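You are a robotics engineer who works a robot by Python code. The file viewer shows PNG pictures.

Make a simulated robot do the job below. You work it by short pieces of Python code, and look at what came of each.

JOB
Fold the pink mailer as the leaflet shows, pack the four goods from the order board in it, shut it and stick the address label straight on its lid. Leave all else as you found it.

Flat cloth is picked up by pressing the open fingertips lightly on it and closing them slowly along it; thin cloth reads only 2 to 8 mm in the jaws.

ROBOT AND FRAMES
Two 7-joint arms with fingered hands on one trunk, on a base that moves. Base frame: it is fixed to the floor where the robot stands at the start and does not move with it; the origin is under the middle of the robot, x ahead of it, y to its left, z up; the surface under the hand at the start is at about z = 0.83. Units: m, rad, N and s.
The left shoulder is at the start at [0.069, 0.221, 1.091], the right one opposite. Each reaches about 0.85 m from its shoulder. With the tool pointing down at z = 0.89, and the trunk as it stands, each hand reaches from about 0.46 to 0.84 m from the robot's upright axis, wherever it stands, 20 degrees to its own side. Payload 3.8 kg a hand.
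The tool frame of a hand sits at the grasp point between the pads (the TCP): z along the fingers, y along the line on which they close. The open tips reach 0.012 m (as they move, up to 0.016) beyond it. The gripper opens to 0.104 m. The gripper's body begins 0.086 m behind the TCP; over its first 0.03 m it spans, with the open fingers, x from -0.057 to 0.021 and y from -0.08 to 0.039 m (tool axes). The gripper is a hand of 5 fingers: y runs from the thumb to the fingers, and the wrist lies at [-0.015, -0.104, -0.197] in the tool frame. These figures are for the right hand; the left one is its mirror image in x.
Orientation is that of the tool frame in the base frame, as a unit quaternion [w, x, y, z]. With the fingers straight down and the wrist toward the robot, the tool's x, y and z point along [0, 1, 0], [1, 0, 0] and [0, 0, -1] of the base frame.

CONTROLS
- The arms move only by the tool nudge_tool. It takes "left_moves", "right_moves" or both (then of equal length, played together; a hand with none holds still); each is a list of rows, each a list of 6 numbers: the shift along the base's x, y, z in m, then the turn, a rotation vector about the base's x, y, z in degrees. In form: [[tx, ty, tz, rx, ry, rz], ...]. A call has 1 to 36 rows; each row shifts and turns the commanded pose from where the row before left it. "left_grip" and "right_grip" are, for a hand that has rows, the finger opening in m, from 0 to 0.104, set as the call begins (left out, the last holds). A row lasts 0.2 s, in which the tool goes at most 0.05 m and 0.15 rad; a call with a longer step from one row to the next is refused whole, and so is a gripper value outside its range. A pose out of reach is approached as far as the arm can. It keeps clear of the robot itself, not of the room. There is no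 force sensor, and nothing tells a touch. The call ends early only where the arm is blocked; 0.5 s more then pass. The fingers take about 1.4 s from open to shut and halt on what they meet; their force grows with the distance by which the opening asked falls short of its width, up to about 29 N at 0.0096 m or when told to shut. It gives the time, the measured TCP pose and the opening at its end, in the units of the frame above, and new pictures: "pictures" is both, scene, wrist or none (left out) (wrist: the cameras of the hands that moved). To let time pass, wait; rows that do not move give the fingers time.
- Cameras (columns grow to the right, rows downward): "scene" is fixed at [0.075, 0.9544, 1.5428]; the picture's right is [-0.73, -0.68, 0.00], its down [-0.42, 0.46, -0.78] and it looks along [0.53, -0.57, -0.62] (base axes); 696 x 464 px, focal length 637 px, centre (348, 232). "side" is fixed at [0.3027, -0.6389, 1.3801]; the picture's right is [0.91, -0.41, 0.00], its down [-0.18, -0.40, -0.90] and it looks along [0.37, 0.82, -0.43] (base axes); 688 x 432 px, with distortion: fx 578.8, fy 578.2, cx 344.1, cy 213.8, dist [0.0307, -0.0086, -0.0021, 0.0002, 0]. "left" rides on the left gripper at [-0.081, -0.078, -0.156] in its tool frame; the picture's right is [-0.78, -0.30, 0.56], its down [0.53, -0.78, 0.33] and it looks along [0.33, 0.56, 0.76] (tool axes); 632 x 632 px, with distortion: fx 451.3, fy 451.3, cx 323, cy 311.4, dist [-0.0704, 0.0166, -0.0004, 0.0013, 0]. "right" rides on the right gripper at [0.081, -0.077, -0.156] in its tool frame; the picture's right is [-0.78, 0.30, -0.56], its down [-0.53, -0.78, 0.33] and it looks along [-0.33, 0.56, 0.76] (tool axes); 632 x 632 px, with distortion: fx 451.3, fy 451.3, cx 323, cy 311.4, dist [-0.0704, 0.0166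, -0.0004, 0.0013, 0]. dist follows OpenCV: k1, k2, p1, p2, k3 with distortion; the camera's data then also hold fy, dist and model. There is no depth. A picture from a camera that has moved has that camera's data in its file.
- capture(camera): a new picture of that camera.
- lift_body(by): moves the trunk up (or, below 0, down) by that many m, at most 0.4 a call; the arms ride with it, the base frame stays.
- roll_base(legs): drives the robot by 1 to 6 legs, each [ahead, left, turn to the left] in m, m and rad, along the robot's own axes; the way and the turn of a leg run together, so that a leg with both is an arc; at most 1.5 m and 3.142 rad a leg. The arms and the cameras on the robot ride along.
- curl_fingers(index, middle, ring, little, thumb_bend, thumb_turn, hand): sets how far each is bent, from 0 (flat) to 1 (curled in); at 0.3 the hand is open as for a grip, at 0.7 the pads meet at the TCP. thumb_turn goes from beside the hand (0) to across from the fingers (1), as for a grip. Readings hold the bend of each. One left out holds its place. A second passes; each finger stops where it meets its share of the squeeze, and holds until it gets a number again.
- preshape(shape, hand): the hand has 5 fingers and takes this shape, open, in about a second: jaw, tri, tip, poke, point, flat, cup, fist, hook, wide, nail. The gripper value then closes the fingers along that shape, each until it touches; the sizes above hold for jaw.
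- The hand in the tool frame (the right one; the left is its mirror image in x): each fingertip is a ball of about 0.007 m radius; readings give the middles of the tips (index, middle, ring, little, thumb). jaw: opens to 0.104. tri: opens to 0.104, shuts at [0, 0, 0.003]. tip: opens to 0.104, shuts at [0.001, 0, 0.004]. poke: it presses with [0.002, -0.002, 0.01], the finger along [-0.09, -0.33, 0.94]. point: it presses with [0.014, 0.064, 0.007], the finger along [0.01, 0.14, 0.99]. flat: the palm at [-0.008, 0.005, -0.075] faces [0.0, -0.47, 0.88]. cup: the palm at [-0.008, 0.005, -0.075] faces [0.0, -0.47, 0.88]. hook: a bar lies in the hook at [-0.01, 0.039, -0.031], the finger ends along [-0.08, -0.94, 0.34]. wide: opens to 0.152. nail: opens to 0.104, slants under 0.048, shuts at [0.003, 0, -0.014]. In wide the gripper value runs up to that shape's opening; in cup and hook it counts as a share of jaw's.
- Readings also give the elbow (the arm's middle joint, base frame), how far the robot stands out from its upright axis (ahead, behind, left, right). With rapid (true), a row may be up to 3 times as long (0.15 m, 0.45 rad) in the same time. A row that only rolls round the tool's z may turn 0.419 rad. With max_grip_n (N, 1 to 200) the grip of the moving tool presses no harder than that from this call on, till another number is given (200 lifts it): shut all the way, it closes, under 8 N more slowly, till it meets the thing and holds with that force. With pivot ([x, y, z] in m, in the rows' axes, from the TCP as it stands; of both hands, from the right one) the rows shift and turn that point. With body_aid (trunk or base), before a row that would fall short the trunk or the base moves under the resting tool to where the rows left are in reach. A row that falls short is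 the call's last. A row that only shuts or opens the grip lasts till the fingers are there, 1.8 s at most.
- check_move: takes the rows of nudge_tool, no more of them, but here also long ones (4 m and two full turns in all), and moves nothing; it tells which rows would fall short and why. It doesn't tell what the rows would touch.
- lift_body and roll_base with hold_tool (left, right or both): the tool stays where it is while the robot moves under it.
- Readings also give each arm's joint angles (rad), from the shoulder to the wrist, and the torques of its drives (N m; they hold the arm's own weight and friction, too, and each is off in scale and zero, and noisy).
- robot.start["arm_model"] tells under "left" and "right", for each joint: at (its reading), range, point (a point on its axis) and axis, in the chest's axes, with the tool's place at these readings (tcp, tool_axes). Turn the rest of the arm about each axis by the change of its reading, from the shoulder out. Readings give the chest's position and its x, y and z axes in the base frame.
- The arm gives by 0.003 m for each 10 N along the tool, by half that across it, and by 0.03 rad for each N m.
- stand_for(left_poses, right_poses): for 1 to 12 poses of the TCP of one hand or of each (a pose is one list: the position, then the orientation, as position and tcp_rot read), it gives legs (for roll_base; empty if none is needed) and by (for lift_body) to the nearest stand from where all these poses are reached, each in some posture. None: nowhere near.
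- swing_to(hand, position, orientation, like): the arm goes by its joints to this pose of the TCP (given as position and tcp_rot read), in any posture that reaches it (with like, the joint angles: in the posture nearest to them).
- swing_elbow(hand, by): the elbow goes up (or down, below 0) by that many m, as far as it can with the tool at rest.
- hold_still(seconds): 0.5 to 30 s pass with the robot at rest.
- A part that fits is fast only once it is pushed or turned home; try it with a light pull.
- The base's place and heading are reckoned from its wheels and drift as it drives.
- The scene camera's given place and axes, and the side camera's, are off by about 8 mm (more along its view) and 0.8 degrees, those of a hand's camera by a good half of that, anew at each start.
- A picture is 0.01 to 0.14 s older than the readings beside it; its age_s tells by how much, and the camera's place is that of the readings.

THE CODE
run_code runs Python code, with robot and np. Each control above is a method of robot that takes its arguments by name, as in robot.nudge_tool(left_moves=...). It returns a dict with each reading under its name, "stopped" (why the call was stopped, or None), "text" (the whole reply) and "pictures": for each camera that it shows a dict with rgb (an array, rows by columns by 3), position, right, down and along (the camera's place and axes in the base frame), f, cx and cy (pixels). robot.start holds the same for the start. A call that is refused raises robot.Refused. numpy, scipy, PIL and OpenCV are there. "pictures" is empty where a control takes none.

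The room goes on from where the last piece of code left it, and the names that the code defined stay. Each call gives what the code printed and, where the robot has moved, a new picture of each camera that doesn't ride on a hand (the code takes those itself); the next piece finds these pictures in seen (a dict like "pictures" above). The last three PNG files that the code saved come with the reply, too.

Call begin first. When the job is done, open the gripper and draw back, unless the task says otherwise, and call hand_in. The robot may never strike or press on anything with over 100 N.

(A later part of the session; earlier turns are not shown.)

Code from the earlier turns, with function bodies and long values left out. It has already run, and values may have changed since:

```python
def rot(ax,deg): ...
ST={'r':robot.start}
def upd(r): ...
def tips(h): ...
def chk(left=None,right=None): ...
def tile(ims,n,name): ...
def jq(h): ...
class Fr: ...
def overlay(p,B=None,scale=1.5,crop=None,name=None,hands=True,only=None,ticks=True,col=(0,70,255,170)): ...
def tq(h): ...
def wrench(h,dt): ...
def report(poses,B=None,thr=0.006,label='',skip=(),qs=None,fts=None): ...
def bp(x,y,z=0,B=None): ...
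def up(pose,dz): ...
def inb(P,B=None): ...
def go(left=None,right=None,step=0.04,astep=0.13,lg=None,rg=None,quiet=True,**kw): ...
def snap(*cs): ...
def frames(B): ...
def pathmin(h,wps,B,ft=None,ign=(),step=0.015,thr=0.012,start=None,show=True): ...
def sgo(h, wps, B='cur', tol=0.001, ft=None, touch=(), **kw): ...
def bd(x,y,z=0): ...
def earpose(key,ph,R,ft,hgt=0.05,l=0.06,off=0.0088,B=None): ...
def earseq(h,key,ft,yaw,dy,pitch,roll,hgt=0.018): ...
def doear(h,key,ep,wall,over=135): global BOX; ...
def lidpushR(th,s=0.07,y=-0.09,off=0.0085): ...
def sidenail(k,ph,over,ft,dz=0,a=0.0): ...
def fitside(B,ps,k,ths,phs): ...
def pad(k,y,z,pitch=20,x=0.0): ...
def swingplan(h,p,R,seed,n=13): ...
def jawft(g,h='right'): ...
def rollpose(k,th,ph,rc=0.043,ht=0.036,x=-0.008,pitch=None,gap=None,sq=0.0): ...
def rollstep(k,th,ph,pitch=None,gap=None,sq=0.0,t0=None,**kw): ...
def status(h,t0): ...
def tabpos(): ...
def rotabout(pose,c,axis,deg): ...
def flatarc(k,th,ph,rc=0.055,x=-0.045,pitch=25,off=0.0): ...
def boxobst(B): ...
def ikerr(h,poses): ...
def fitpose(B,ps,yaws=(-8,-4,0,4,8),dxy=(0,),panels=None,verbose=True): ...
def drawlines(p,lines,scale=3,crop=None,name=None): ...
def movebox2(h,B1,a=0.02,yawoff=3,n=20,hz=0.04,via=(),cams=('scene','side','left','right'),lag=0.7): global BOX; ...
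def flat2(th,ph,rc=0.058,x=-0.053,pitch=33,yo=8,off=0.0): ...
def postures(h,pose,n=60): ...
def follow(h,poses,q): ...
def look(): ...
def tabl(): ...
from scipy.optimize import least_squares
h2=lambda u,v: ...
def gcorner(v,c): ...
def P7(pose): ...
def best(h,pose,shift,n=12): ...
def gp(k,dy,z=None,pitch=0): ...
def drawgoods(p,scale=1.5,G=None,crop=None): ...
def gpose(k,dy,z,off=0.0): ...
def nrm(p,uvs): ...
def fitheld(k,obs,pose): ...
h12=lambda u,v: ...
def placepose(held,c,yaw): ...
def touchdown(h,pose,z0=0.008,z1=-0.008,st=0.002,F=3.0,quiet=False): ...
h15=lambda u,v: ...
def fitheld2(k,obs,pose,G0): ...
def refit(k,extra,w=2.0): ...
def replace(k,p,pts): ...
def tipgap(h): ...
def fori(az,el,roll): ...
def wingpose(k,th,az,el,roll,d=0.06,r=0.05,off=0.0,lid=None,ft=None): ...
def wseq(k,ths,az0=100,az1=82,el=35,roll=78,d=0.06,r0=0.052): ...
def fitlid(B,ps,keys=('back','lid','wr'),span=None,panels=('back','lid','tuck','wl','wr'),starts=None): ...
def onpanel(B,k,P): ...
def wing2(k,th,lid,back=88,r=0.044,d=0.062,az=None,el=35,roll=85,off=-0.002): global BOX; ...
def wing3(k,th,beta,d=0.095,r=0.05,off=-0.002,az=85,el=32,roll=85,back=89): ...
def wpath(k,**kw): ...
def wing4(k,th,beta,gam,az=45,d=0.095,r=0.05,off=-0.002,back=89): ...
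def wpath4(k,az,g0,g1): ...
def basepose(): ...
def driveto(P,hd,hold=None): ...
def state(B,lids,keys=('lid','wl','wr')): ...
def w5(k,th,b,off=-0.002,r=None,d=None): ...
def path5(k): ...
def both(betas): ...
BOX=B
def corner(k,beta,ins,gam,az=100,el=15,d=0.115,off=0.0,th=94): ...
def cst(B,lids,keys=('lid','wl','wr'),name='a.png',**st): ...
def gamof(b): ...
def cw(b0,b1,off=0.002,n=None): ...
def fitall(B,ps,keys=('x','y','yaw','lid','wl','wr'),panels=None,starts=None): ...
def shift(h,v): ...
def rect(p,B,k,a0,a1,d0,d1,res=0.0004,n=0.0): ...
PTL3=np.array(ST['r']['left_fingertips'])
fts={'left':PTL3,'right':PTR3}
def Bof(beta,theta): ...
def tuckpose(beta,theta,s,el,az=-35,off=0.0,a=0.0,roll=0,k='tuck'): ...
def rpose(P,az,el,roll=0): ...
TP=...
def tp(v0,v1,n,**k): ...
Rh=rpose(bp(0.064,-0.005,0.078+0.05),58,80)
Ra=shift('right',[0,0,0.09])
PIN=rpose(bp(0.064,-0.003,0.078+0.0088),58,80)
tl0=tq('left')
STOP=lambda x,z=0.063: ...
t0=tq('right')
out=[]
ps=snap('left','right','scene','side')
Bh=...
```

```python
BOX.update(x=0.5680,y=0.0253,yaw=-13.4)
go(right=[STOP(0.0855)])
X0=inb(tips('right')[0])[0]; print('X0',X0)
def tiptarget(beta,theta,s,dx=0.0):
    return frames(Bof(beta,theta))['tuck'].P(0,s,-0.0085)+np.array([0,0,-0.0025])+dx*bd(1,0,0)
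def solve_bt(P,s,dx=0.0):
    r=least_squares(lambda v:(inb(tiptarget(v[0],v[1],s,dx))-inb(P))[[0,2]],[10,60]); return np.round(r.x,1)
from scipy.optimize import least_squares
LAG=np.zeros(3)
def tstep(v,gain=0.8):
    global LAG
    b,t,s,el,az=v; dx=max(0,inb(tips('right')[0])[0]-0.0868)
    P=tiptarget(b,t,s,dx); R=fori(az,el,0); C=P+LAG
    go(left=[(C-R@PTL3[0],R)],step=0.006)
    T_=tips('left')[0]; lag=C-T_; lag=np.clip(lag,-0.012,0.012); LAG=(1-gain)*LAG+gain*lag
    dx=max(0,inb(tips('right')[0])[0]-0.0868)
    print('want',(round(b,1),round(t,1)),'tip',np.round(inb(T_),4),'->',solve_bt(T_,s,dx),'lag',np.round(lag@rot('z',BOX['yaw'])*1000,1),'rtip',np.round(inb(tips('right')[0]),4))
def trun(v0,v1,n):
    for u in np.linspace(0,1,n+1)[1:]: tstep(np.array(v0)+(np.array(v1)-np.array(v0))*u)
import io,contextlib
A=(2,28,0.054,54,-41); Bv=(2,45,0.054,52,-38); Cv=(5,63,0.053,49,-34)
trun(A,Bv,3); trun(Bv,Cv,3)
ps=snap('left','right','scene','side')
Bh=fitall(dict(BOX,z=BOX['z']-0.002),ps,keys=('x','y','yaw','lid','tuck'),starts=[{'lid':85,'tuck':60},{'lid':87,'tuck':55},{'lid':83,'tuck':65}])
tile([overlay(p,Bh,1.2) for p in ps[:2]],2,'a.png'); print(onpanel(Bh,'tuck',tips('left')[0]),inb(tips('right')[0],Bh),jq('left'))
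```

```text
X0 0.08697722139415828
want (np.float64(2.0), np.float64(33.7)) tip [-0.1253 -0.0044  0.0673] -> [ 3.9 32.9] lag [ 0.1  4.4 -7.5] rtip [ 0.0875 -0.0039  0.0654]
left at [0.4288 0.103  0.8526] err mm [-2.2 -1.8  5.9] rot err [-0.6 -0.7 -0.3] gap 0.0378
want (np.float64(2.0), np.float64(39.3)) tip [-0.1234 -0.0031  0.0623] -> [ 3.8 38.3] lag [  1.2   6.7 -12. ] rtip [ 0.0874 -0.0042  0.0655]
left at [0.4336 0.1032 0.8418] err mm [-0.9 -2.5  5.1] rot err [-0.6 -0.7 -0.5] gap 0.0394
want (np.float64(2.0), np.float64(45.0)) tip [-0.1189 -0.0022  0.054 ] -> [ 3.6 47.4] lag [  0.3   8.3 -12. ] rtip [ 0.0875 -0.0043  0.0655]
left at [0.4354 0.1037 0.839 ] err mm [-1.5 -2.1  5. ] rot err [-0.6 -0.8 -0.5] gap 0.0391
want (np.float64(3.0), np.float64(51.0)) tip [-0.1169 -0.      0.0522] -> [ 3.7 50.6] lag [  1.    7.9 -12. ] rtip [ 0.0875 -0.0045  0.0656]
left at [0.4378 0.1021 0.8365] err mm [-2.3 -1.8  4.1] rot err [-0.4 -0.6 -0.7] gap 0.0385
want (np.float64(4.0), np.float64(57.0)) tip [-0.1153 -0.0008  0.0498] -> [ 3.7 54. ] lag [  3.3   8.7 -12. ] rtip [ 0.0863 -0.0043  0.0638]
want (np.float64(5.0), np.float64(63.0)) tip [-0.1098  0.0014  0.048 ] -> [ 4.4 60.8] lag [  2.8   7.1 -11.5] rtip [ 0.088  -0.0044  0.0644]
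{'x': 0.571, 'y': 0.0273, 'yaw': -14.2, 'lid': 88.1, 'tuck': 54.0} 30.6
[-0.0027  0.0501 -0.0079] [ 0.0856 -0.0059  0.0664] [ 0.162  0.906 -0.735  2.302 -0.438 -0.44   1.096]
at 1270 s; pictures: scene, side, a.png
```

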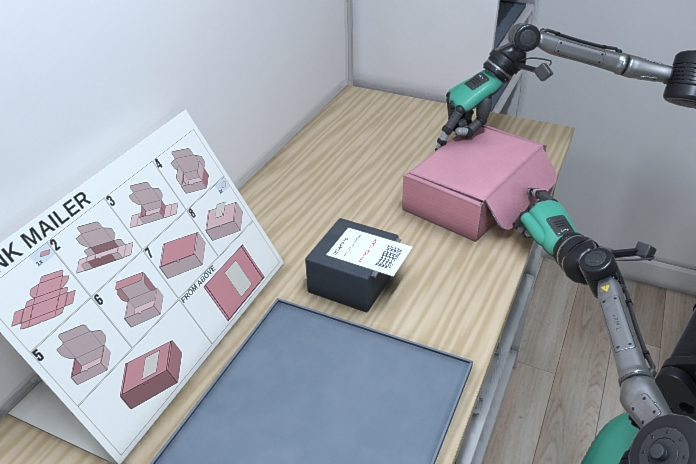

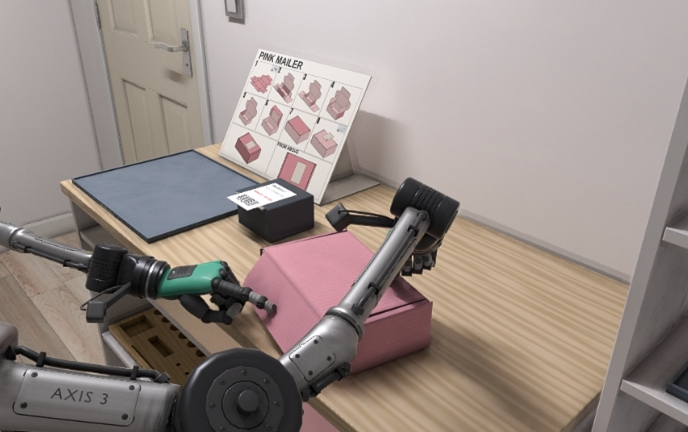

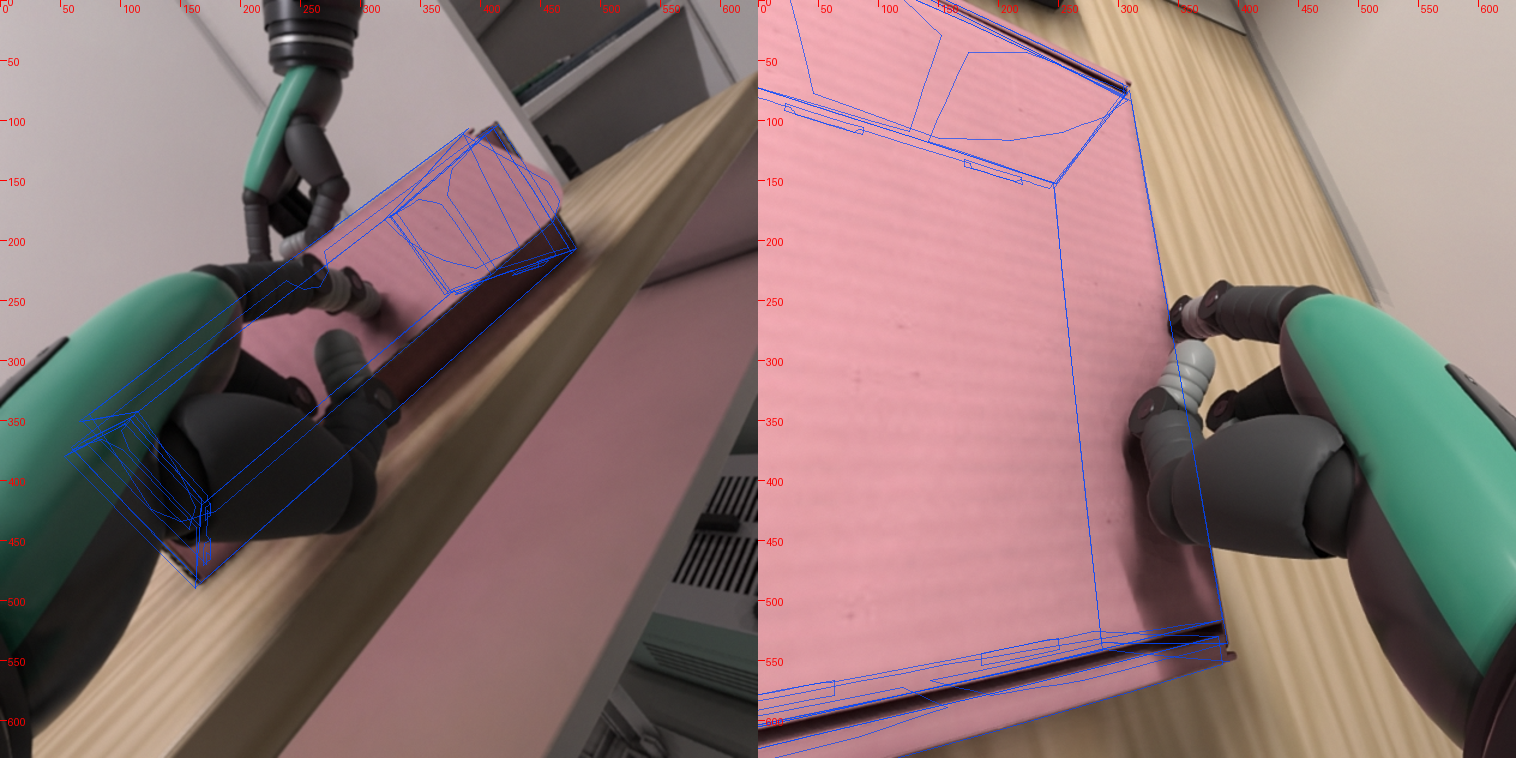

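```python
BOX.update(x=0.5695,y=0.0265,yaw=-14.0)
print(inb(tips('right')[0]))
def tstep(v,gain=0.8):
    global LAG
    b,t,s,el,az=map(float,v); dx=max(0,inb(tips('right')[0])[0]-0.086)
    Rb=rot('z',BOX['yaw']); l=LAG@Rb; l[1]=np.clip(l[1],-0.004,0.004)
    P=tiptarget(b,t,s,dx); R=fori(az,el,0); C=P+Rb@l
    with contextlib.redirect_stdout(io.StringIO()): go(left=[(C-R@PTL3[0],R)],step=0.006)
    T_=tips('left')[0]; lag=C-T_; lag=np.clip(lag,-0.012,0.012); LAG=(1-gain)*LAG+gain*lag
    dx=max(0,inb(tips('right')[0])[0]-0.086)
    print('want',(round(b,1),round(t,1)),'tip',np.round(inb(T_),4),'->',solve_bt(T_,s,dx),'lag',np.round(lag@Rb*1000,1),'rtip',np.round(inb(tips('right')[0]),4))
Cv=(5,63,0.051,49,-34); Dv=(11,77,0.051,46,-31); Ev=(19,88,0.050,43,-29)
trun(Cv,Dv,4); trun(Dv,Ev,4)
ps=snap('left','right','scene','side')
Bh=fitall(dict(BOX,z=BOX['z']-0.002),ps,keys=('x','y','yaw','lid','tuck'),starts=[{'lid':73,'tuck':85},{'lid':78,'tuck':80},{'lid':83,'tuck':72}])
tile([overlay(p,Bh,1.2) for p in ps[:2]],2,'a.png'); print(onpanel(Bh,'tuck',tips('left')[0]),inb(tips('right')[0],Bh),jq('left'))
```

```text
[ 0.0869 -0.005   0.0644]
want (6.5, 66.5) tip [-0.1093 -0.001   0.0481] -> [ 2.4 52.6] lag [ 6.   5.  -6.6] rtip [ 0.0908 -0.0052  0.0661]
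want (8.0, 70.0) tip [-0.1027 -0.0025  0.0555] -> [ 6.8 63.9] lag [ 7.9  6.5 -7.1] rtip [ 0.0921 -0.0044  0.0654]
want (9.5, 73.5) tip [-0.0966 -0.0014  0.0582] -> [ 9.2 73. ] lag [ 7.1  5.4 -6.5] rtip [ 0.0926 -0.0047  0.0654]
want (11.0, 77.0) tip [-0.0933 -0.0017  0.0592] -> [10.1 77. ] lag [ 6.3  5.7 -3.9] rtip [ 0.0932 -0.0038  0.0656]
want (13.0, 79.8) tip [-0.0895 -0.0006  0.0672] -> [13.5 82.6] lag [ 4.3  4.6 -4.7] rtip [ 0.0933 -0.0037  0.0656]
want (15.0, 82.5) tip [-0.0874 -0.0001  0.0709] -> [15.1 85.9] lag [ 2.5  4.1 -3.5] rtip [ 0.093  -0.0046  0.0664]
want (17.0, 85.2) tip [-0.0846  0.0021  0.0762] -> [17.6 91.5] lag [-0.3  1.9 -2.8] rtip [ 0.0914 -0.0047  0.0661]
want (19.0, 88.0) tip [-0.0863  0.0018  0.0811] -> [19.4 93.5] lag [-0.4  0.5 -2. ] rtip [ 0.0878 -0.0038  0.0645]
{'x': 0.5729, 'y': 0.0253, 'yaw': -15.0, 'lid': 88.6, 'tuck': 68.3} 29.4
[ 0.0005  0.0061 -0.0137] [ 0.0843 -0.0021  0.0665] [ 0.192  0.805 -0.717  2.309 -0.517 -0.525  1.115]
at 1276 s; pictures: scene, side, a.png
```

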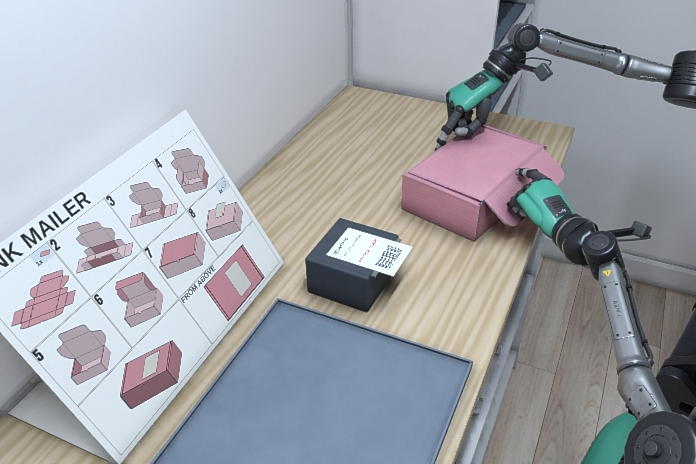

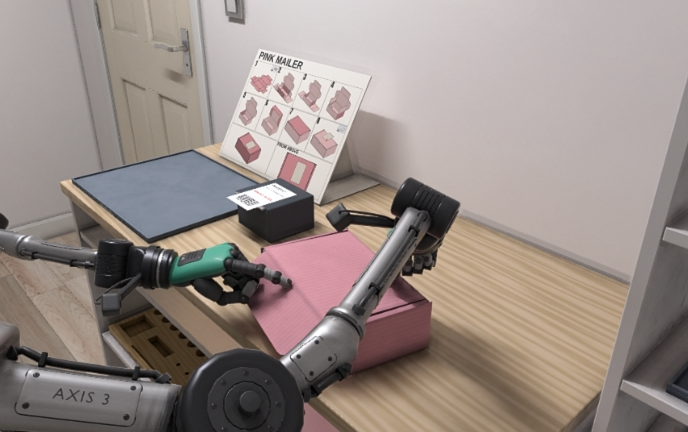

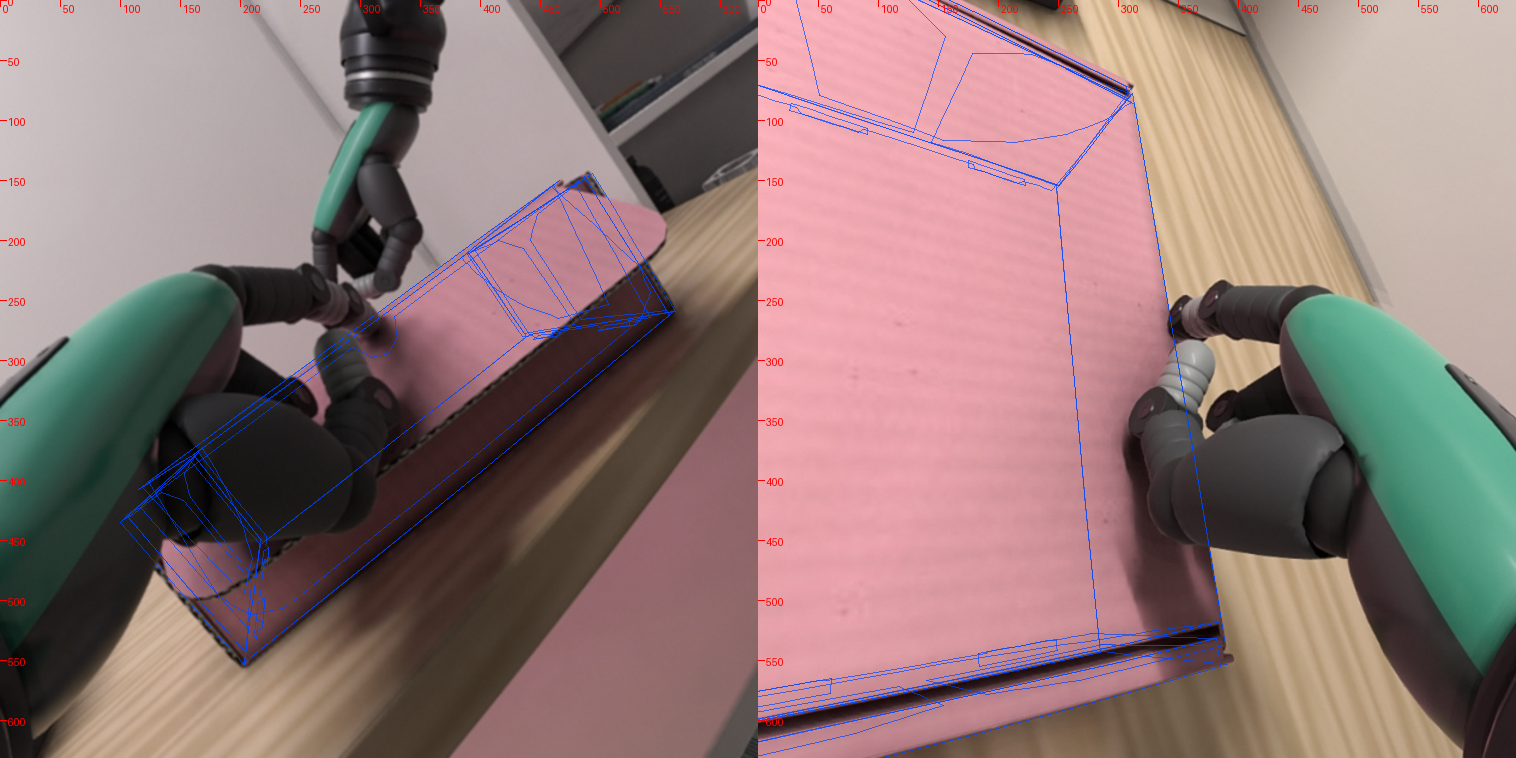

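```python
go(left=[shift('left',-0.03*bd(1,0,0)+np.array([0,0,0.03])),shift('left',-0.075*bd(1,0,0)+np.array([0,0,0.06]))],step=0.01)
upd(robot.hold_still(seconds=1.0))
ps=snap('left','right','scene','side')
BOX.update(x=0.5725,y=0.0255,yaw=-14.5)
Bh=fitall(dict(BOX,z=BOX['z']-0.002),ps,keys=('x','y','yaw','lid','tuck'),starts=[{'lid':l,'tuck':t} for l in(88,80,72) for t in(30,40)])
tile([overlay(p,Bh,1.2) for p in ps[:2]],2,'a.png'); print(onpanel(Bh,'tuck',tips('left')[0]),inb(tips('right')[0],Bh),jq('left'))
for az,el in((60,87),(70,88),(78,86),(70,95),(60,100),(85,85)):
    qs={'right':jq('right')}
    report({'right':rpose(bp(0.087,-0.003,0.063),az,el)},dict(Bof(38,100),z=BOX['z']-0.003),fts=fts,thr=0.006,label='az%d el%d'%(az,el),qs=qs); print('     ',np.round(qs['right'],2))
```

```text
NOTE: ['left hand out of reach, approached as far as the arm can: row 7 (row 7: joint 4 at its end (1 is at the shoulder); short by 0.003 m and 0.0 rad)']
left cmd [0.3917 0.1071 0.9292] meas [0.4235 0.1005 0.9089]
Traceback (most recent call last):
  File "code220", line 1, in <module>
    go(left=[shift('left',-0.03*bd(1,0,0)+np.array([0,0,0.03])),shift('left',-0.075*bd(1,0,0)+np.array([0,0,0.06]))],step=0.01)
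    ~~^^^^^^^^^^^^^^^^^^^^^^^^^^^^^^^^^^^^^^^^^^^^^^^^^^^^^^^^^^^^^^^^^^^^^^^^^^^^^^^^^^^^^^^^^^^^^^^^^^^^^^^^^^^^^^^^^^^^^^^^^
  File "code29", line 18, in go
    raise RuntimeError('STOPPED: %s'%r['stopped'])
RuntimeError: STOPPED: None
at 1278 s; pictures: scene, side
```

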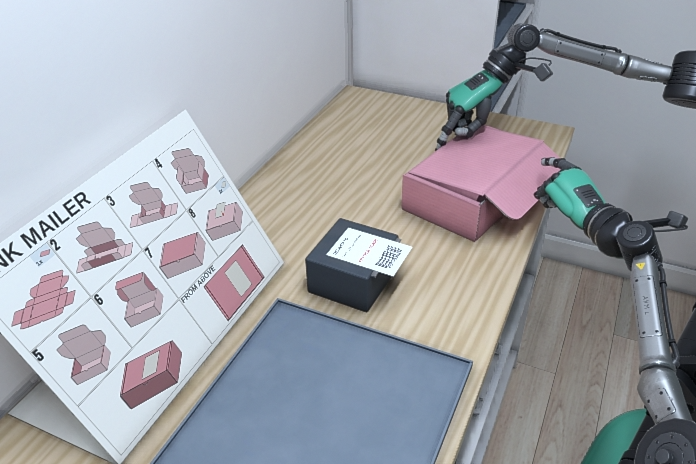

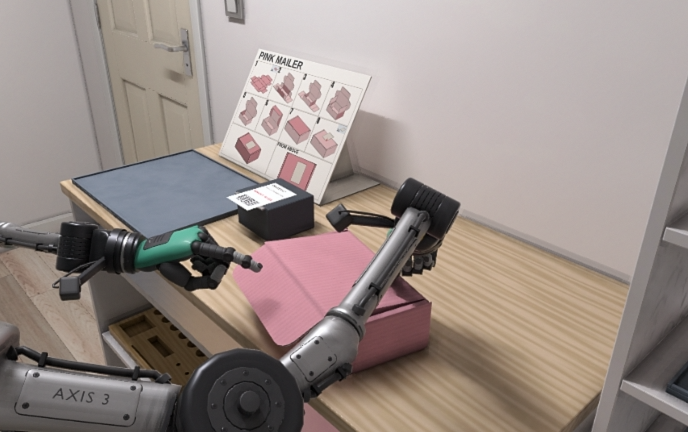

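```python
upd(robot.hold_still(seconds=1.0))
ps=snap('left','right','scene','side')
BOX.update(x=0.5725,y=0.0255,yaw=-14.5)
Bh=fitall(dict(BOX,z=BOX['z']-0.002),ps,keys=('x','y','yaw','lid','tuck'),starts=[{'lid':l,'tuck':t} for l in(84,79) for t in(32,40)])
tile([overlay(p,Bh,1.2) for p in ps[:2]],2,'a.png'); print(onpanel(Bh,'tuck',tips('left')[0]),inb(tips('right')[0],Bh),jq('left'))
for az,el in((60,87),(70,88),(78,86),(70,95),(60,100),(85,85)):
    qs={'right':jq('right')}
    report({'right':rpose(bp(0.087,-0.003,0.063),az,el)},dict(Bof(38,100),z=BOX['z']-0.003),fts=fts,thr=0.006,label='az%d el%d'%(az,el),qs=qs); print('     ',np.round(qs['right'],2))
```

```text
{'x': 0.5722, 'y': 0.0257, 'yaw': -15.1, 'lid': 84.4, 'tuck': 33.2} 33.3
[-0.0019  0.0385 -0.0509] [ 0.0845 -0.0013  0.0661] [ 0.124  0.883 -0.698  2.512 -0.494 -0.651  1.082]
az60 el87 R/back:index 0,indextip 1 | R/lid:index 0,middle 6,thumb -3,thumbtip 2
      [ 1.3   0.41 -0.91  1.16  1.33 -1.19 -0.52]
az70 el88 R/back:index 0,indextip 1 | R/lid:index 1,thumbtip 6
      [ 1.38  0.31 -0.91  0.92  1.44 -1.28 -0.81]
az78 el86 R/back:index 1,indextip 1 | R/lid:index 1
      [ 1.44  0.21 -0.88  0.67  1.52 -1.34 -1.08]
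az70 el95 R/back:index 1,indextip 1 | R/lid:index 1
      [ 1.47  0.24 -0.96  0.82  1.39 -1.35 -0.78]
az60 el100 R/back:index 1,indextip 1 | R/lid:index 2
      [ 1.47  0.26 -1.01  0.94  1.28 -1.37 -0.49]
az85 el85 right IK 0.004 | R/back:index 1,indextip 1 | R/lid:index 1
      [ 1.58  0.05 -0.87  0.25  1.58 -1.41 -1.39]
at 1279 s; pictures: scene, side, a.png
```

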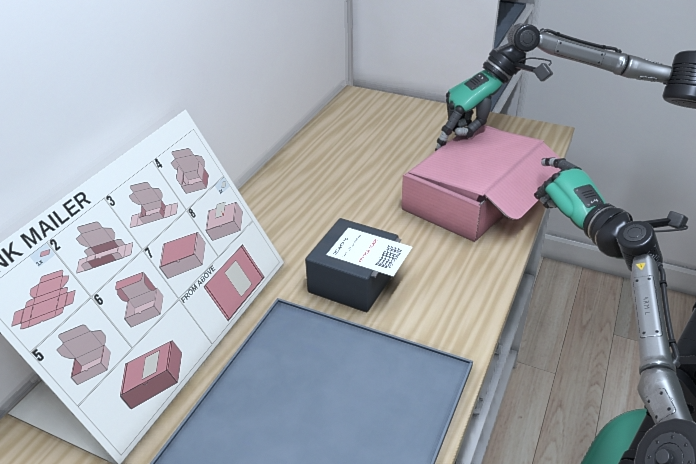

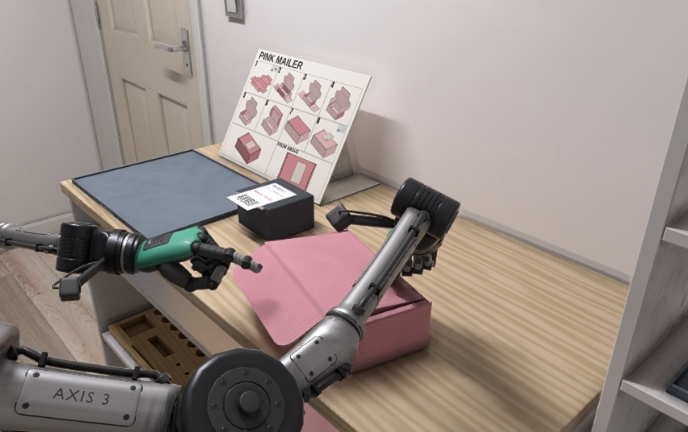

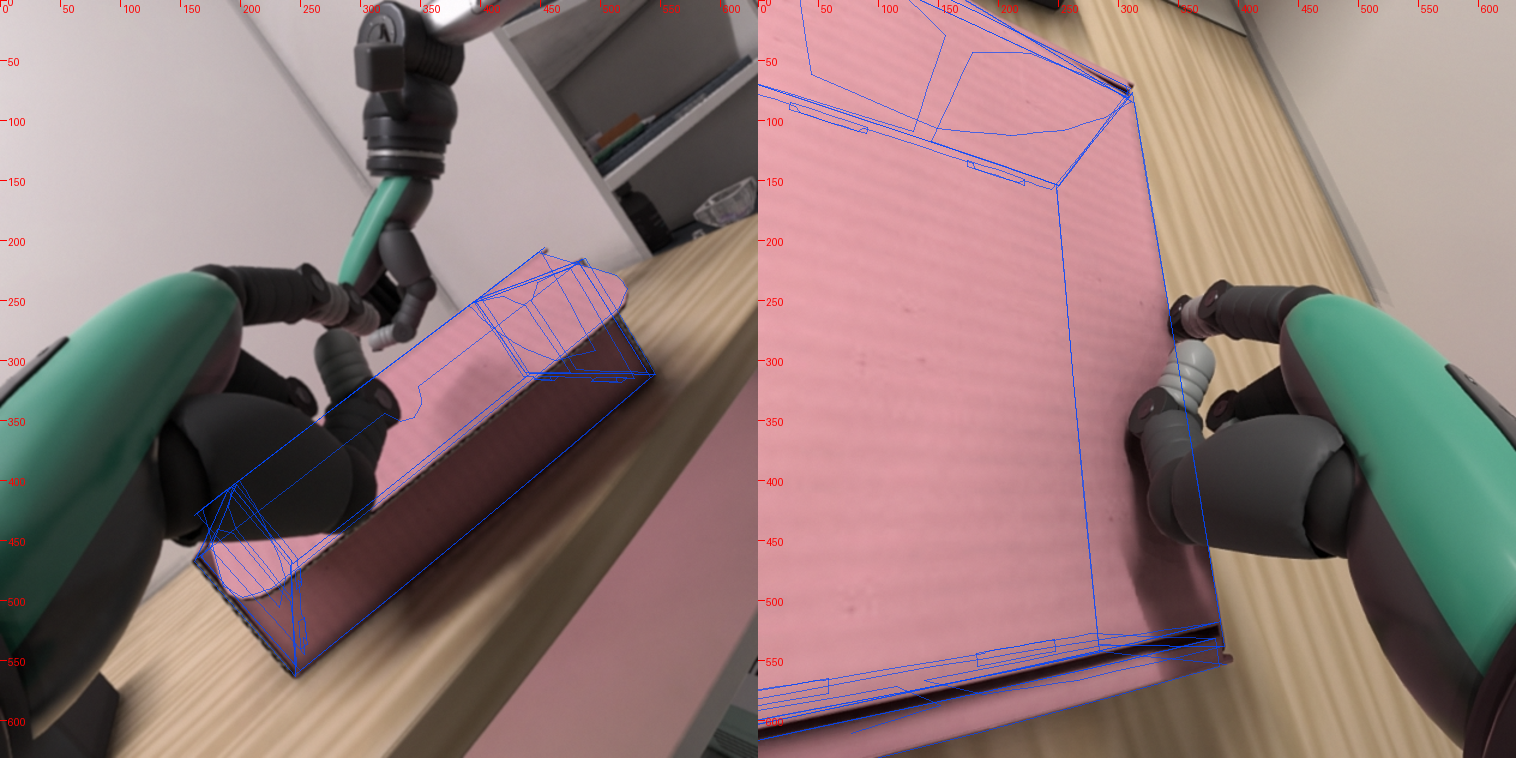

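```python
BOX.update(x=0.5718,y=0.0256,yaw=-14.9,lid=84.4,tuck=33)
TD=0.072
def edgeP(beta,theta,a=0.0,dx=0.0): return frames(Bof(beta,theta))['tuck'].P(a,TD,0)+np.array([0,0,-0.0025])+dx*bd(1,0,0)
def ramptip(beta,theta,R,u=0.011,a=0.0,dx=0.0,off=0.0):
    f3=R@np.array([-0.01,0.14,0.99]); fx,fz=f3@bd(1,0,0),f3[2]; f=np.array([fx,fz])/np.hypot(fx,fz); n=np.array([-f[1],f[0]])
    v=u*f-(0.0082+off)*n; return edgeP(beta,theta,a,dx)+v[0]*bd(1,0,0)+np.array([0,0,v[1]])
def ramppose(beta,theta,el,az,**k):
    R=fori(az,el,0); return (ramptip(beta,theta,R,**k)-R@PTL3[0],R)
EP=[(6,33),(14,48),(22,62),(28,76),(32,90),(34,100),(35,106)]
for a,az,el in((0,-50,78),(0,-58,78),(-0.05,-45,76),(-0.05,-52,78)):
    print('a',a,'az',az,'el',el); qs={'left':np.array([0.9,1.1,-0.9,2.4,0.7,-0.8,0.6])}
    for b,t in EP:
        report({'left':ramppose(b,t,el,az,a=a,off=0.012 if b==6 else 0)},dict(Bof(b,t),z=BOX['z']-0.0025),fts=fts,thr=0.006,label='b%d t%d'%(b,t),qs=qs); print('     ',np.round(qs['left'],2))
```

```text
a 0 az -50 el 78
b6 t33 
      [ 0.9   1.12 -1.04  2.4   0.88 -0.83  0.38]
b14 t48 L/tuck:index -1,indextip 6
      [ 0.96  1.09 -1.02  2.35  0.97 -0.86  0.33]
b22 t62 L/tuck:index -1,indextip 6
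      [ 1.    1.07 -1.    2.32  1.03 -0.89  0.31]
b28 t76 L/tuck:index -1,indextip 6
      [ 1.03  1.04 -1.    2.27  1.07 -0.91  0.28]
b32 t90 L/tuck:index -1,indextip 6,ring 4,little 4
      [ 1.05  1.01 -1.    2.22  1.09 -0.92  0.24]
b34 t100 L/tuck:index -1,indextip 6,ring 2,little 0
      [ 1.07  0.98 -1.    2.17  1.11 -0.92  0.21]
b35 t106 L/tuck:palm 3,index -1,indextip 6,ring 1,little -2
      [ 1.08  0.97 -1.    2.14  1.12 -0.92  0.19]
a 0 az -58 el 78
b6 t33 
      [ 0.97  1.14 -1.08  2.32  1.13 -0.76  0.1 ]
b14 t48 L/tuck:index -1,indextip 6,middle 6,ring 4
      [ 1.02  1.1  -1.06  2.26  1.21 -0.8   0.06]
b22 t62 L/tuck:index -1,indextip 6,middle 6,ring 3,little 5
      [ 1.06  1.07 -1.04  2.23  1.26 -0.84  0.04]
b28 t76 L/tuck:index -1,indextip 6,middle 5,ring 0,little 1
      [ 1.09  1.04 -1.03  2.18  1.29 -0.86  0.01]
b32 t90 L/tuck:index -1,indextip 6,middle 4,ring -2,little -4
      [ 1.11  1.01 -1.03  2.13  1.31 -0.87 -0.03]
b34 t100 L/lid:palm 2 | L/tuck:palm -1,index -0,indextip 6,middle 3,ring -5,little -9
      [ 1.12  0.98 -1.03  2.08  1.33 -0.88 -0.06]
b35 t106 L/lid:palm -3,little 1 | L/tuck:palm -6,index -0,indextip 6,middle 2,ring -7,little -9
      [ 1.13  0.96 -1.03  2.05  1.34 -0.88 -0.07]
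a -0.05 az -45 el 76
b6 t33 
      [ 0.85  0.9  -1.07  2.4   0.57 -1.    0.6 ]
b14 t48 L/tuck:index -1,indextip 6
      [ 0.91  0.87 -1.05  2.36  0.66 -1.02  0.57]
b22 t62 L/tuck:index -1,indextip 6
      [ 0.96  0.86 -1.03  2.33  0.72 -1.04  0.54]
b28 t76 L/tuck:index -1,indextip 6
      [ 0.99  0.84 -1.02  2.29  0.77 -1.04  0.52]
b32 t90 L/tuck:index -1,indextip 6
      [ 1.01  0.82 -1.01  2.24  0.8  -1.03  0.48]
b34 t100 L/front:indextip 1 | L/tuck:index -1,indextip 6,little 6
      [ 1.02  0.8  -1.01  2.2   0.82 -1.02  0.46]
b35 t106 L/front:indextip 3 | L/tuck:index -1,indextip 6,ring 6,little 4
      [ 1.03  0.79 -1.01  2.17  0.83 -1.02  0.44]
a -0.05 az -52 el 78
b6 t33 
      [ 0.94  0.93 -1.09  2.35  0.8  -0.94  0.42]
b14 t48 L/tuck:index -1,indextip 6
      [ 0.99  0.9  -1.07  2.29  0.88 -0.96  0.38]
b22 t62 L/tuck:index -1,indextip 6
      [ 1.04  0.88 -1.05  2.27  0.93 -0.99  0.36]
b28 t76 L/tuck:index -1,indextip 6,ring 5
      [ 1.07  0.86 -1.04  2.22  0.97 -0.99  0.33]
b32 t90 L/tuck:index -1,indextip 6,ring 3,little 2
      [ 1.09  0.83 -1.04  2.16  1.   -0.99  0.29]
b34 t100 L/front:indextip 1 | L/tuck:index -1,indextip 6,ring 1,little -2
      [ 1.1   0.81 -1.04  2.12  1.02 -0.98  0.26]
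b35 t106 L/front:indextip 3 | L/lid:palm 5 | L/tuck:palm 1,index -0,indextip 6,ring -1,little -4
      [ 1.11  0.8  -1.04  2.09  1.03 -0.98  0.24]
at 1279 s; pictures: none, as the robot has not moved
```

```python
STOP=lambda x,z=0.063,az=68,el=92: rpose(bp(x,0.0,z),az,el)
def lpose(P,az,el): R=fori(az,el,0); return (np.array(P)-R@PTL3[0],R)
Pt=tips('left')[0]; print(inb(Pt))
S0=ramppose(6,33,78,-52,off=0.012)
Lw=[lpose(Pt+[0,0,0.005],-45,43),lpose(Pt+[0,0,0.01],-62,50),lpose(Pt+[0,0,0.015],-60,78),up(S0,0.05),S0]
pathmin('left',Lw,BOX,PTL3,thr=0.012); print(chk(left=Lw)[:300])
Rw=[STOP(0.090,az=60,el=87),STOP(0.090),STOP(0.0845)]
print(chk(right=Rw)[:200])
```

```text
[-0.1313 -0.0013  0.1203]
left 19 steps; {'IK': '-47  @18', 'tuck': '10 ring @18'}
every row is in reach
left fingertips at the last pose, as now bent (base frame): [[0.453, 0.041, 0.879], [0.417, 0.117, 0.92], [0.426, 0.13, 0.926], [0.435, 0.139, 0.93], [0.422, 0.072, 0.905]]
every row is in reach
right fingertips at the last pose, as now bent (base frame): [[0.693, 0.058, 0.899], [0.692, -0.015, 0.959], [0.705, -0.022, 0.964], [0.717, -0.026, 0.969], [0.678, 0.025, 0.936]
at 1279 s; pictures: scene, side
```

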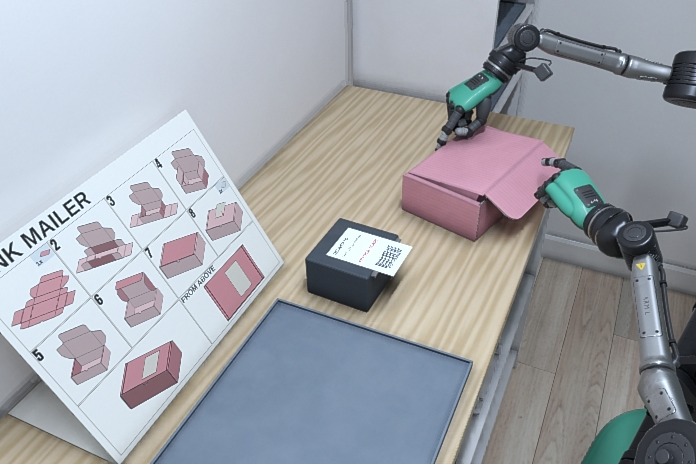

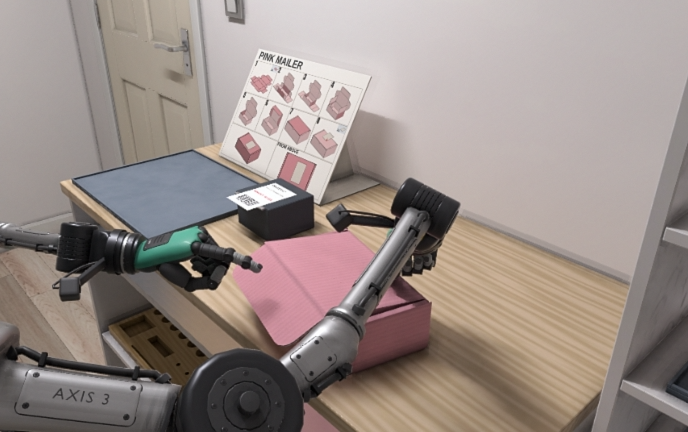

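```python
go(right=Rw,step=0.01,astep=0.06)
go(left=Lw,step=0.025,astep=0.1)
ps=snap('left','right','scene','side')
Bh=fitall(dict(BOX,z=BOX['z']-0.002),ps,keys=('x','y','yaw','lid','tuck'),starts=[{'lid':84,'tuck':33}])
tile([overlay(p,Bh,1.2) for p in ps[:2]],2,'a.png'); print(onpanel(Bh,'tuck',tips('left')[0]),inb(tips('right')[0]),jq('left'),jq('right'))
```

```text
{'x': 0.5715, 'y': 0.0262, 'yaw': -14.9, 'lid': 82.9, 'tuck': 34.3} 32.6
[-0.0041  0.0969  0.0094] [ 0.0852 -0.0014  0.0638] [ 0.55   0.96  -0.672  2.379  0.92  -0.984  0.145] [ 1.396  0.309 -0.932  0.962  1.374 -1.307 -0.693]
at 1285 s; pictures: scene, side, a.png
```

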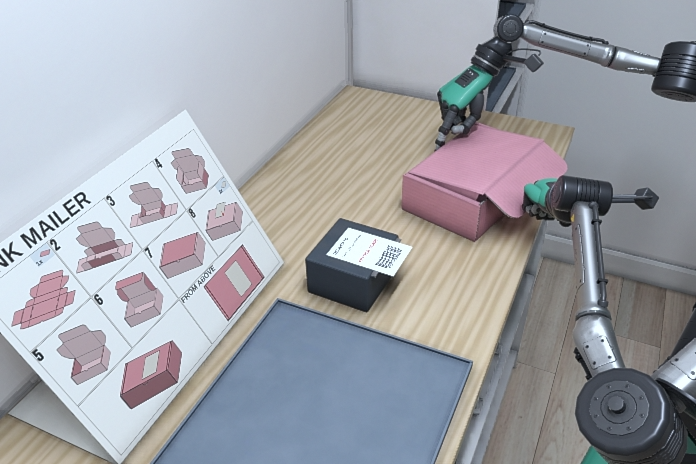

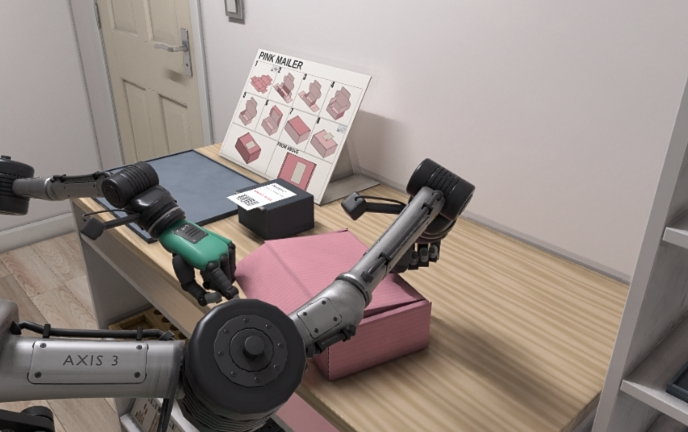

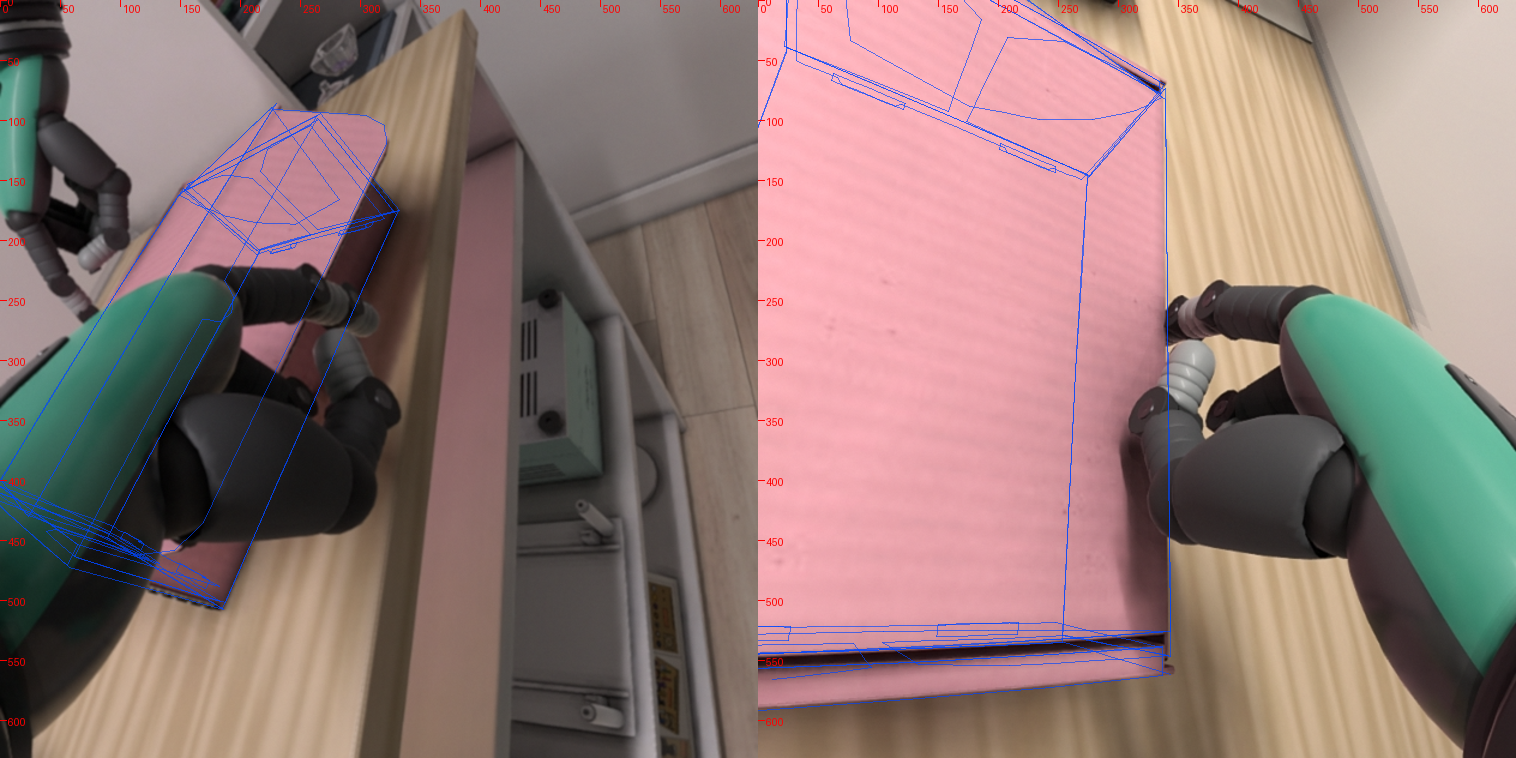

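```python
LAG=np.zeros(3); XR=inb(tips('right')[0])[0]-0.001
def estep(b,t,el,az,gain=0.6,u=0.011):
    global LAG
    dx=max(0,inb(tips('right')[0])[0]-XR); Rb=rot('z',BOX['yaw']); l=LAG@Rb; l[1]=np.clip(l[1],-0.003,0.003); l[2]=np.clip(l[2],-0.004,0.006)
    R=fori(az,el,0); P=ramptip(b,t,R,dx=dx,u=u); C=P+Rb@l
    with contextlib.redirect_stdout(io.StringIO()): go(left=[(C-R@PTL3[0],R)],step=0.006)
    T_=tips('left')[0]; lag=np.clip(C-T_,-0.012,0.012); LAG=(1-gain)*LAG+gain*lag
    dx=max(0,inb(tips('right')[0])[0]-XR)
    r=least_squares(lambda v:(inb(ramptip(v[0],v[1],R,dx=dx,u=u))-inb(T_))[[0,2]],[b,t])
    print('want',(round(b,1),round(t,1)),'tip',np.round(inb(T_),4),'->',np.round(r.x,1),'lag',np.round(lag@Rb*1000,1),'rtip',np.round(inb(tips('right')[0]),4),'idx',ST['r']['left_fingertips'][0])
def erun(v0,v1,n,**k):
    for u in np.linspace(0,1,n+1)[1:]: estep(*map(float,np.array(v0)+(np.array(v1)-np.array(v0))*u),**k)
def look(B,starts,keys=('x','y','yaw','lid','tuck')):
    global ps
    ps=snap('left','right','scene','side')
    Bh=fitall(dict(B,z=BOX['z']-0.002),ps,keys=keys,starts=starts)
    tile([overlay(p,Bh,1.2) for p in ps[:2]],2,'a.png'); print('beta %.1f'%(180-Bh['back']-Bh['lid']),'ltip on tuck',onpanel(Bh,'tuck',tips('left')[0]),'rtip',np.round(inb(tips('right')[0],Bh),4)); return Bh
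estep(7,34,78,-52)
erun((7,34,78,-52),(14,48,78,-50),4); erun((14,48,78,-50),(22,62,78,-48),4)
Bh=look(BOX,[{'lid':68,'tuck':62},{'lid':72,'tuck':55},{'lid':80,'tuck':55}])
```

```text
want (7, 34) tip [-0.1438 -0.0035  0.049 ] -> [ 6.3 31.7] lag [1.1 3.5 0.2] rtip [ 0.0852 -0.0014  0.0638] idx [-0.0148, 0.0616, -0.0001]
want (8.8, 37.5) tip [-0.1421 -0.0027  0.0523] -> [ 8.3 35.6] lag [ 1.7  4.8 -0.3] rtip [ 0.0852 -0.0017  0.0639] idx [-0.0152, 0.0623, 0.0001]
want (10.5, 41.0) tip [-0.1413  0.0004  0.0538] -> [ 9.1 36.9] lag [3.5 2.6 0.7] rtip [ 0.0853 -0.0016  0.0637] idx [-0.0163, 0.0606, -0.0001]
want (12.2, 44.5) tip [-0.1375 -0.0011  0.0578] -> [12.1 43.7] lag [ 3.1  4.1 -0.1] rtip [ 0.0853 -0.0016  0.0637] idx [-0.0156, 0.0613, 0.0011]
want (14.0, 48.0) tip [-0.1354  0.0004  0.0581] -> [12.4 44.5] lag [3.7 2.6 2.1] rtip [ 0.0868 -0.0021  0.0643] idx [-0.0161, 0.0601, 0.0008]
want (16.0, 51.5) tip [-0.1323  0.      0.065 ] -> [15.4 48.2] lag [5.1 3.  0. ] rtip [ 0.0874 -0.0006  0.0643] idx [-0.0161, 0.0601, 0.0008]
want (18.0, 55.0) tip [-0.1284  0.0007  0.0673] -> [16.7 50.5] lag [5.6 2.3 0.5] rtip [ 0.0897 -0.0008  0.0636] idx [-0.0161, 0.0601, 0.0008]
want (20.0, 58.5) tip [-0.1209  0.0013  0.0704] -> [20.2 59.8] lag [4.  1.3 1. ] rtip [ 0.0898 -0.0008  0.0636] idx [-0.0153, 0.059, 0.0002]
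want (22.0, 62.0) tip [-0.1178  0.0014  0.0748] -> [22.4 63.1] lag [3.4 0.5 0.5] rtip [ 0.0899 -0.0008  0.0636] idx [-0.0153, 0.059, 0.0002]
{'x': 0.5771, 'y': 0.0265, 'yaw': -15.4, 'lid': 67.5, 'tuck': 63.4} 30.9
beta 23.0 ltip on tuck [-0.0019  0.0856  0.0081] rtip [ 0.085  -0.0023  0.0656]
at 1291 s; pictures: scene, side, a.png
```

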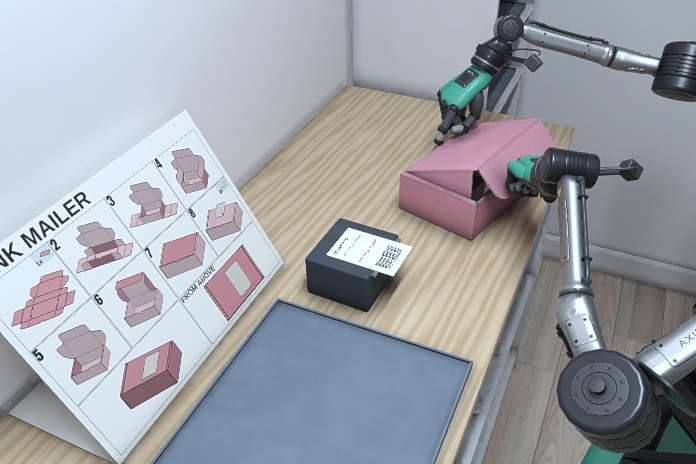

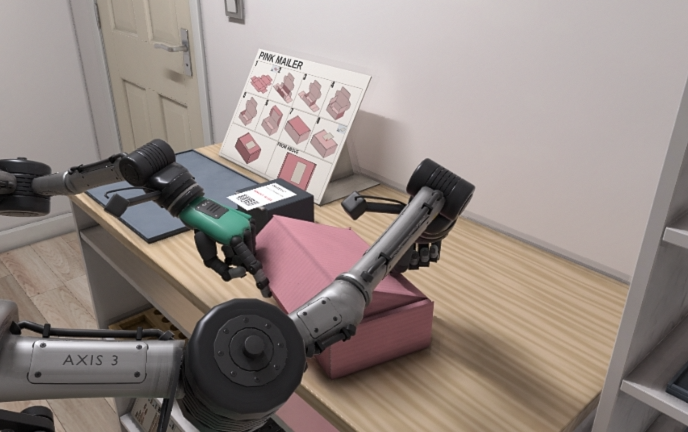

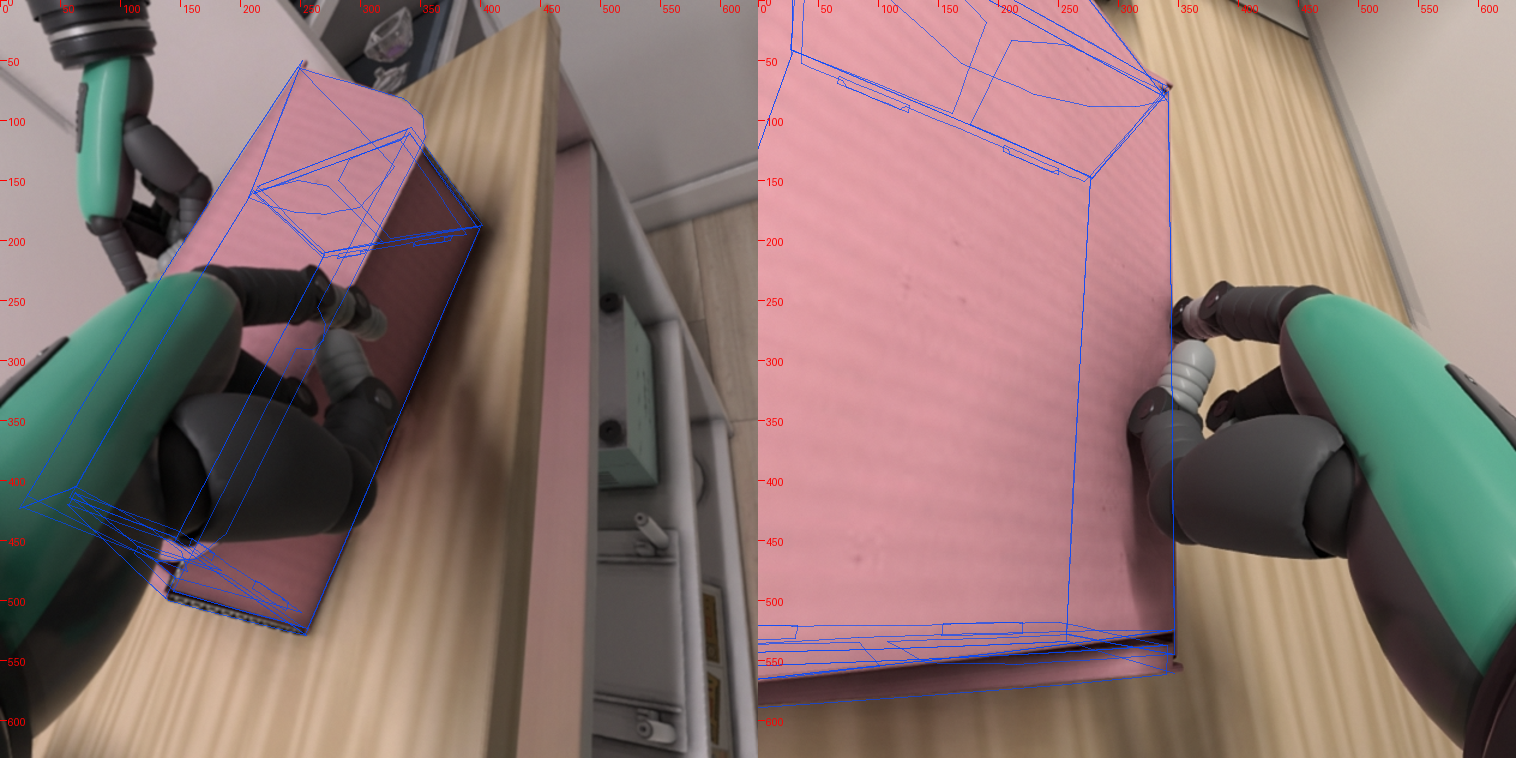

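```python
BOX.update(yaw=-15.3)
erun((22,62,78,-48),(28,76,77,-45),4); erun((28,76,77,-45),(32,90,77,-42),3)
Bh=look(dict(BOX,x=0.577),[{'lid':58,'tuck':90},{'lid':61,'tuck':85}])
```

```text
want (23.5, 65.5) tip [-0.1161 -0.0004  0.0756] -> [23.1 64.9] lag [4.4 1.5 1.4] rtip [ 0.0899 -0.0002  0.0636] idx [-0.0153, 0.059, 0.0002]
want (25.0, 69.0) tip [-0.112  -0.0019  0.0781] -> [25. 69.] lag [4.2 3.2 1.1] rtip [ 0.0898 -0.0002  0.0636] idx [-0.0159, 0.06, 0.0014]
want (26.5, 72.5) tip [-0.1067 -0.0006  0.0788] -> [26.6 74.3] lag [2.5 3.  2.2] rtip [ 0.0899 -0.0004  0.0636] idx [-0.0159, 0.06, 0.0014]
want (28.0, 76.0) tip [-0.1041 -0.0008  0.0814] -> [28.  76.5] lag [2.6 3.6 2.2] rtip [ 0.09   -0.0004  0.0639] idx [-0.0159, 0.06, 0.0014]
want (29.3, 80.7) tip [-0.1     0.0003  0.0821] -> [29.2 80.3] lag [3.3 2.7 2.1] rtip [ 0.0899 -0.0005  0.0642] idx [-0.0159, 0.06, 0.0014]
want (30.7, 85.3) tip [-0.0942  0.0007  0.0833] -> [31. 86.] lag [2.9 2.2 1.6] rtip [ 0.0893 -0.0011  0.0655] idx [-0.0159, 0.06, 0.0014]
want (32.0, 90.0) tip [-0.0906 -0.0003  0.0834] -> [31.7 89. ] lag [4.1 2.8 1.9] rtip [ 0.0894 -0.0011  0.0658] idx [-0.0159, 0.0587, 0.0011]
{'x': 0.5773, 'y': 0.0266, 'yaw': -15.6, 'lid': 57.6, 'tuck': 87.6} 34.1
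beta 32.9 ltip on tuck [-0.0032  0.0886  0.0071] rtip [ 0.0844 -0.003   0.0678]
at 1295 s; pictures: scene, side, a.png
```

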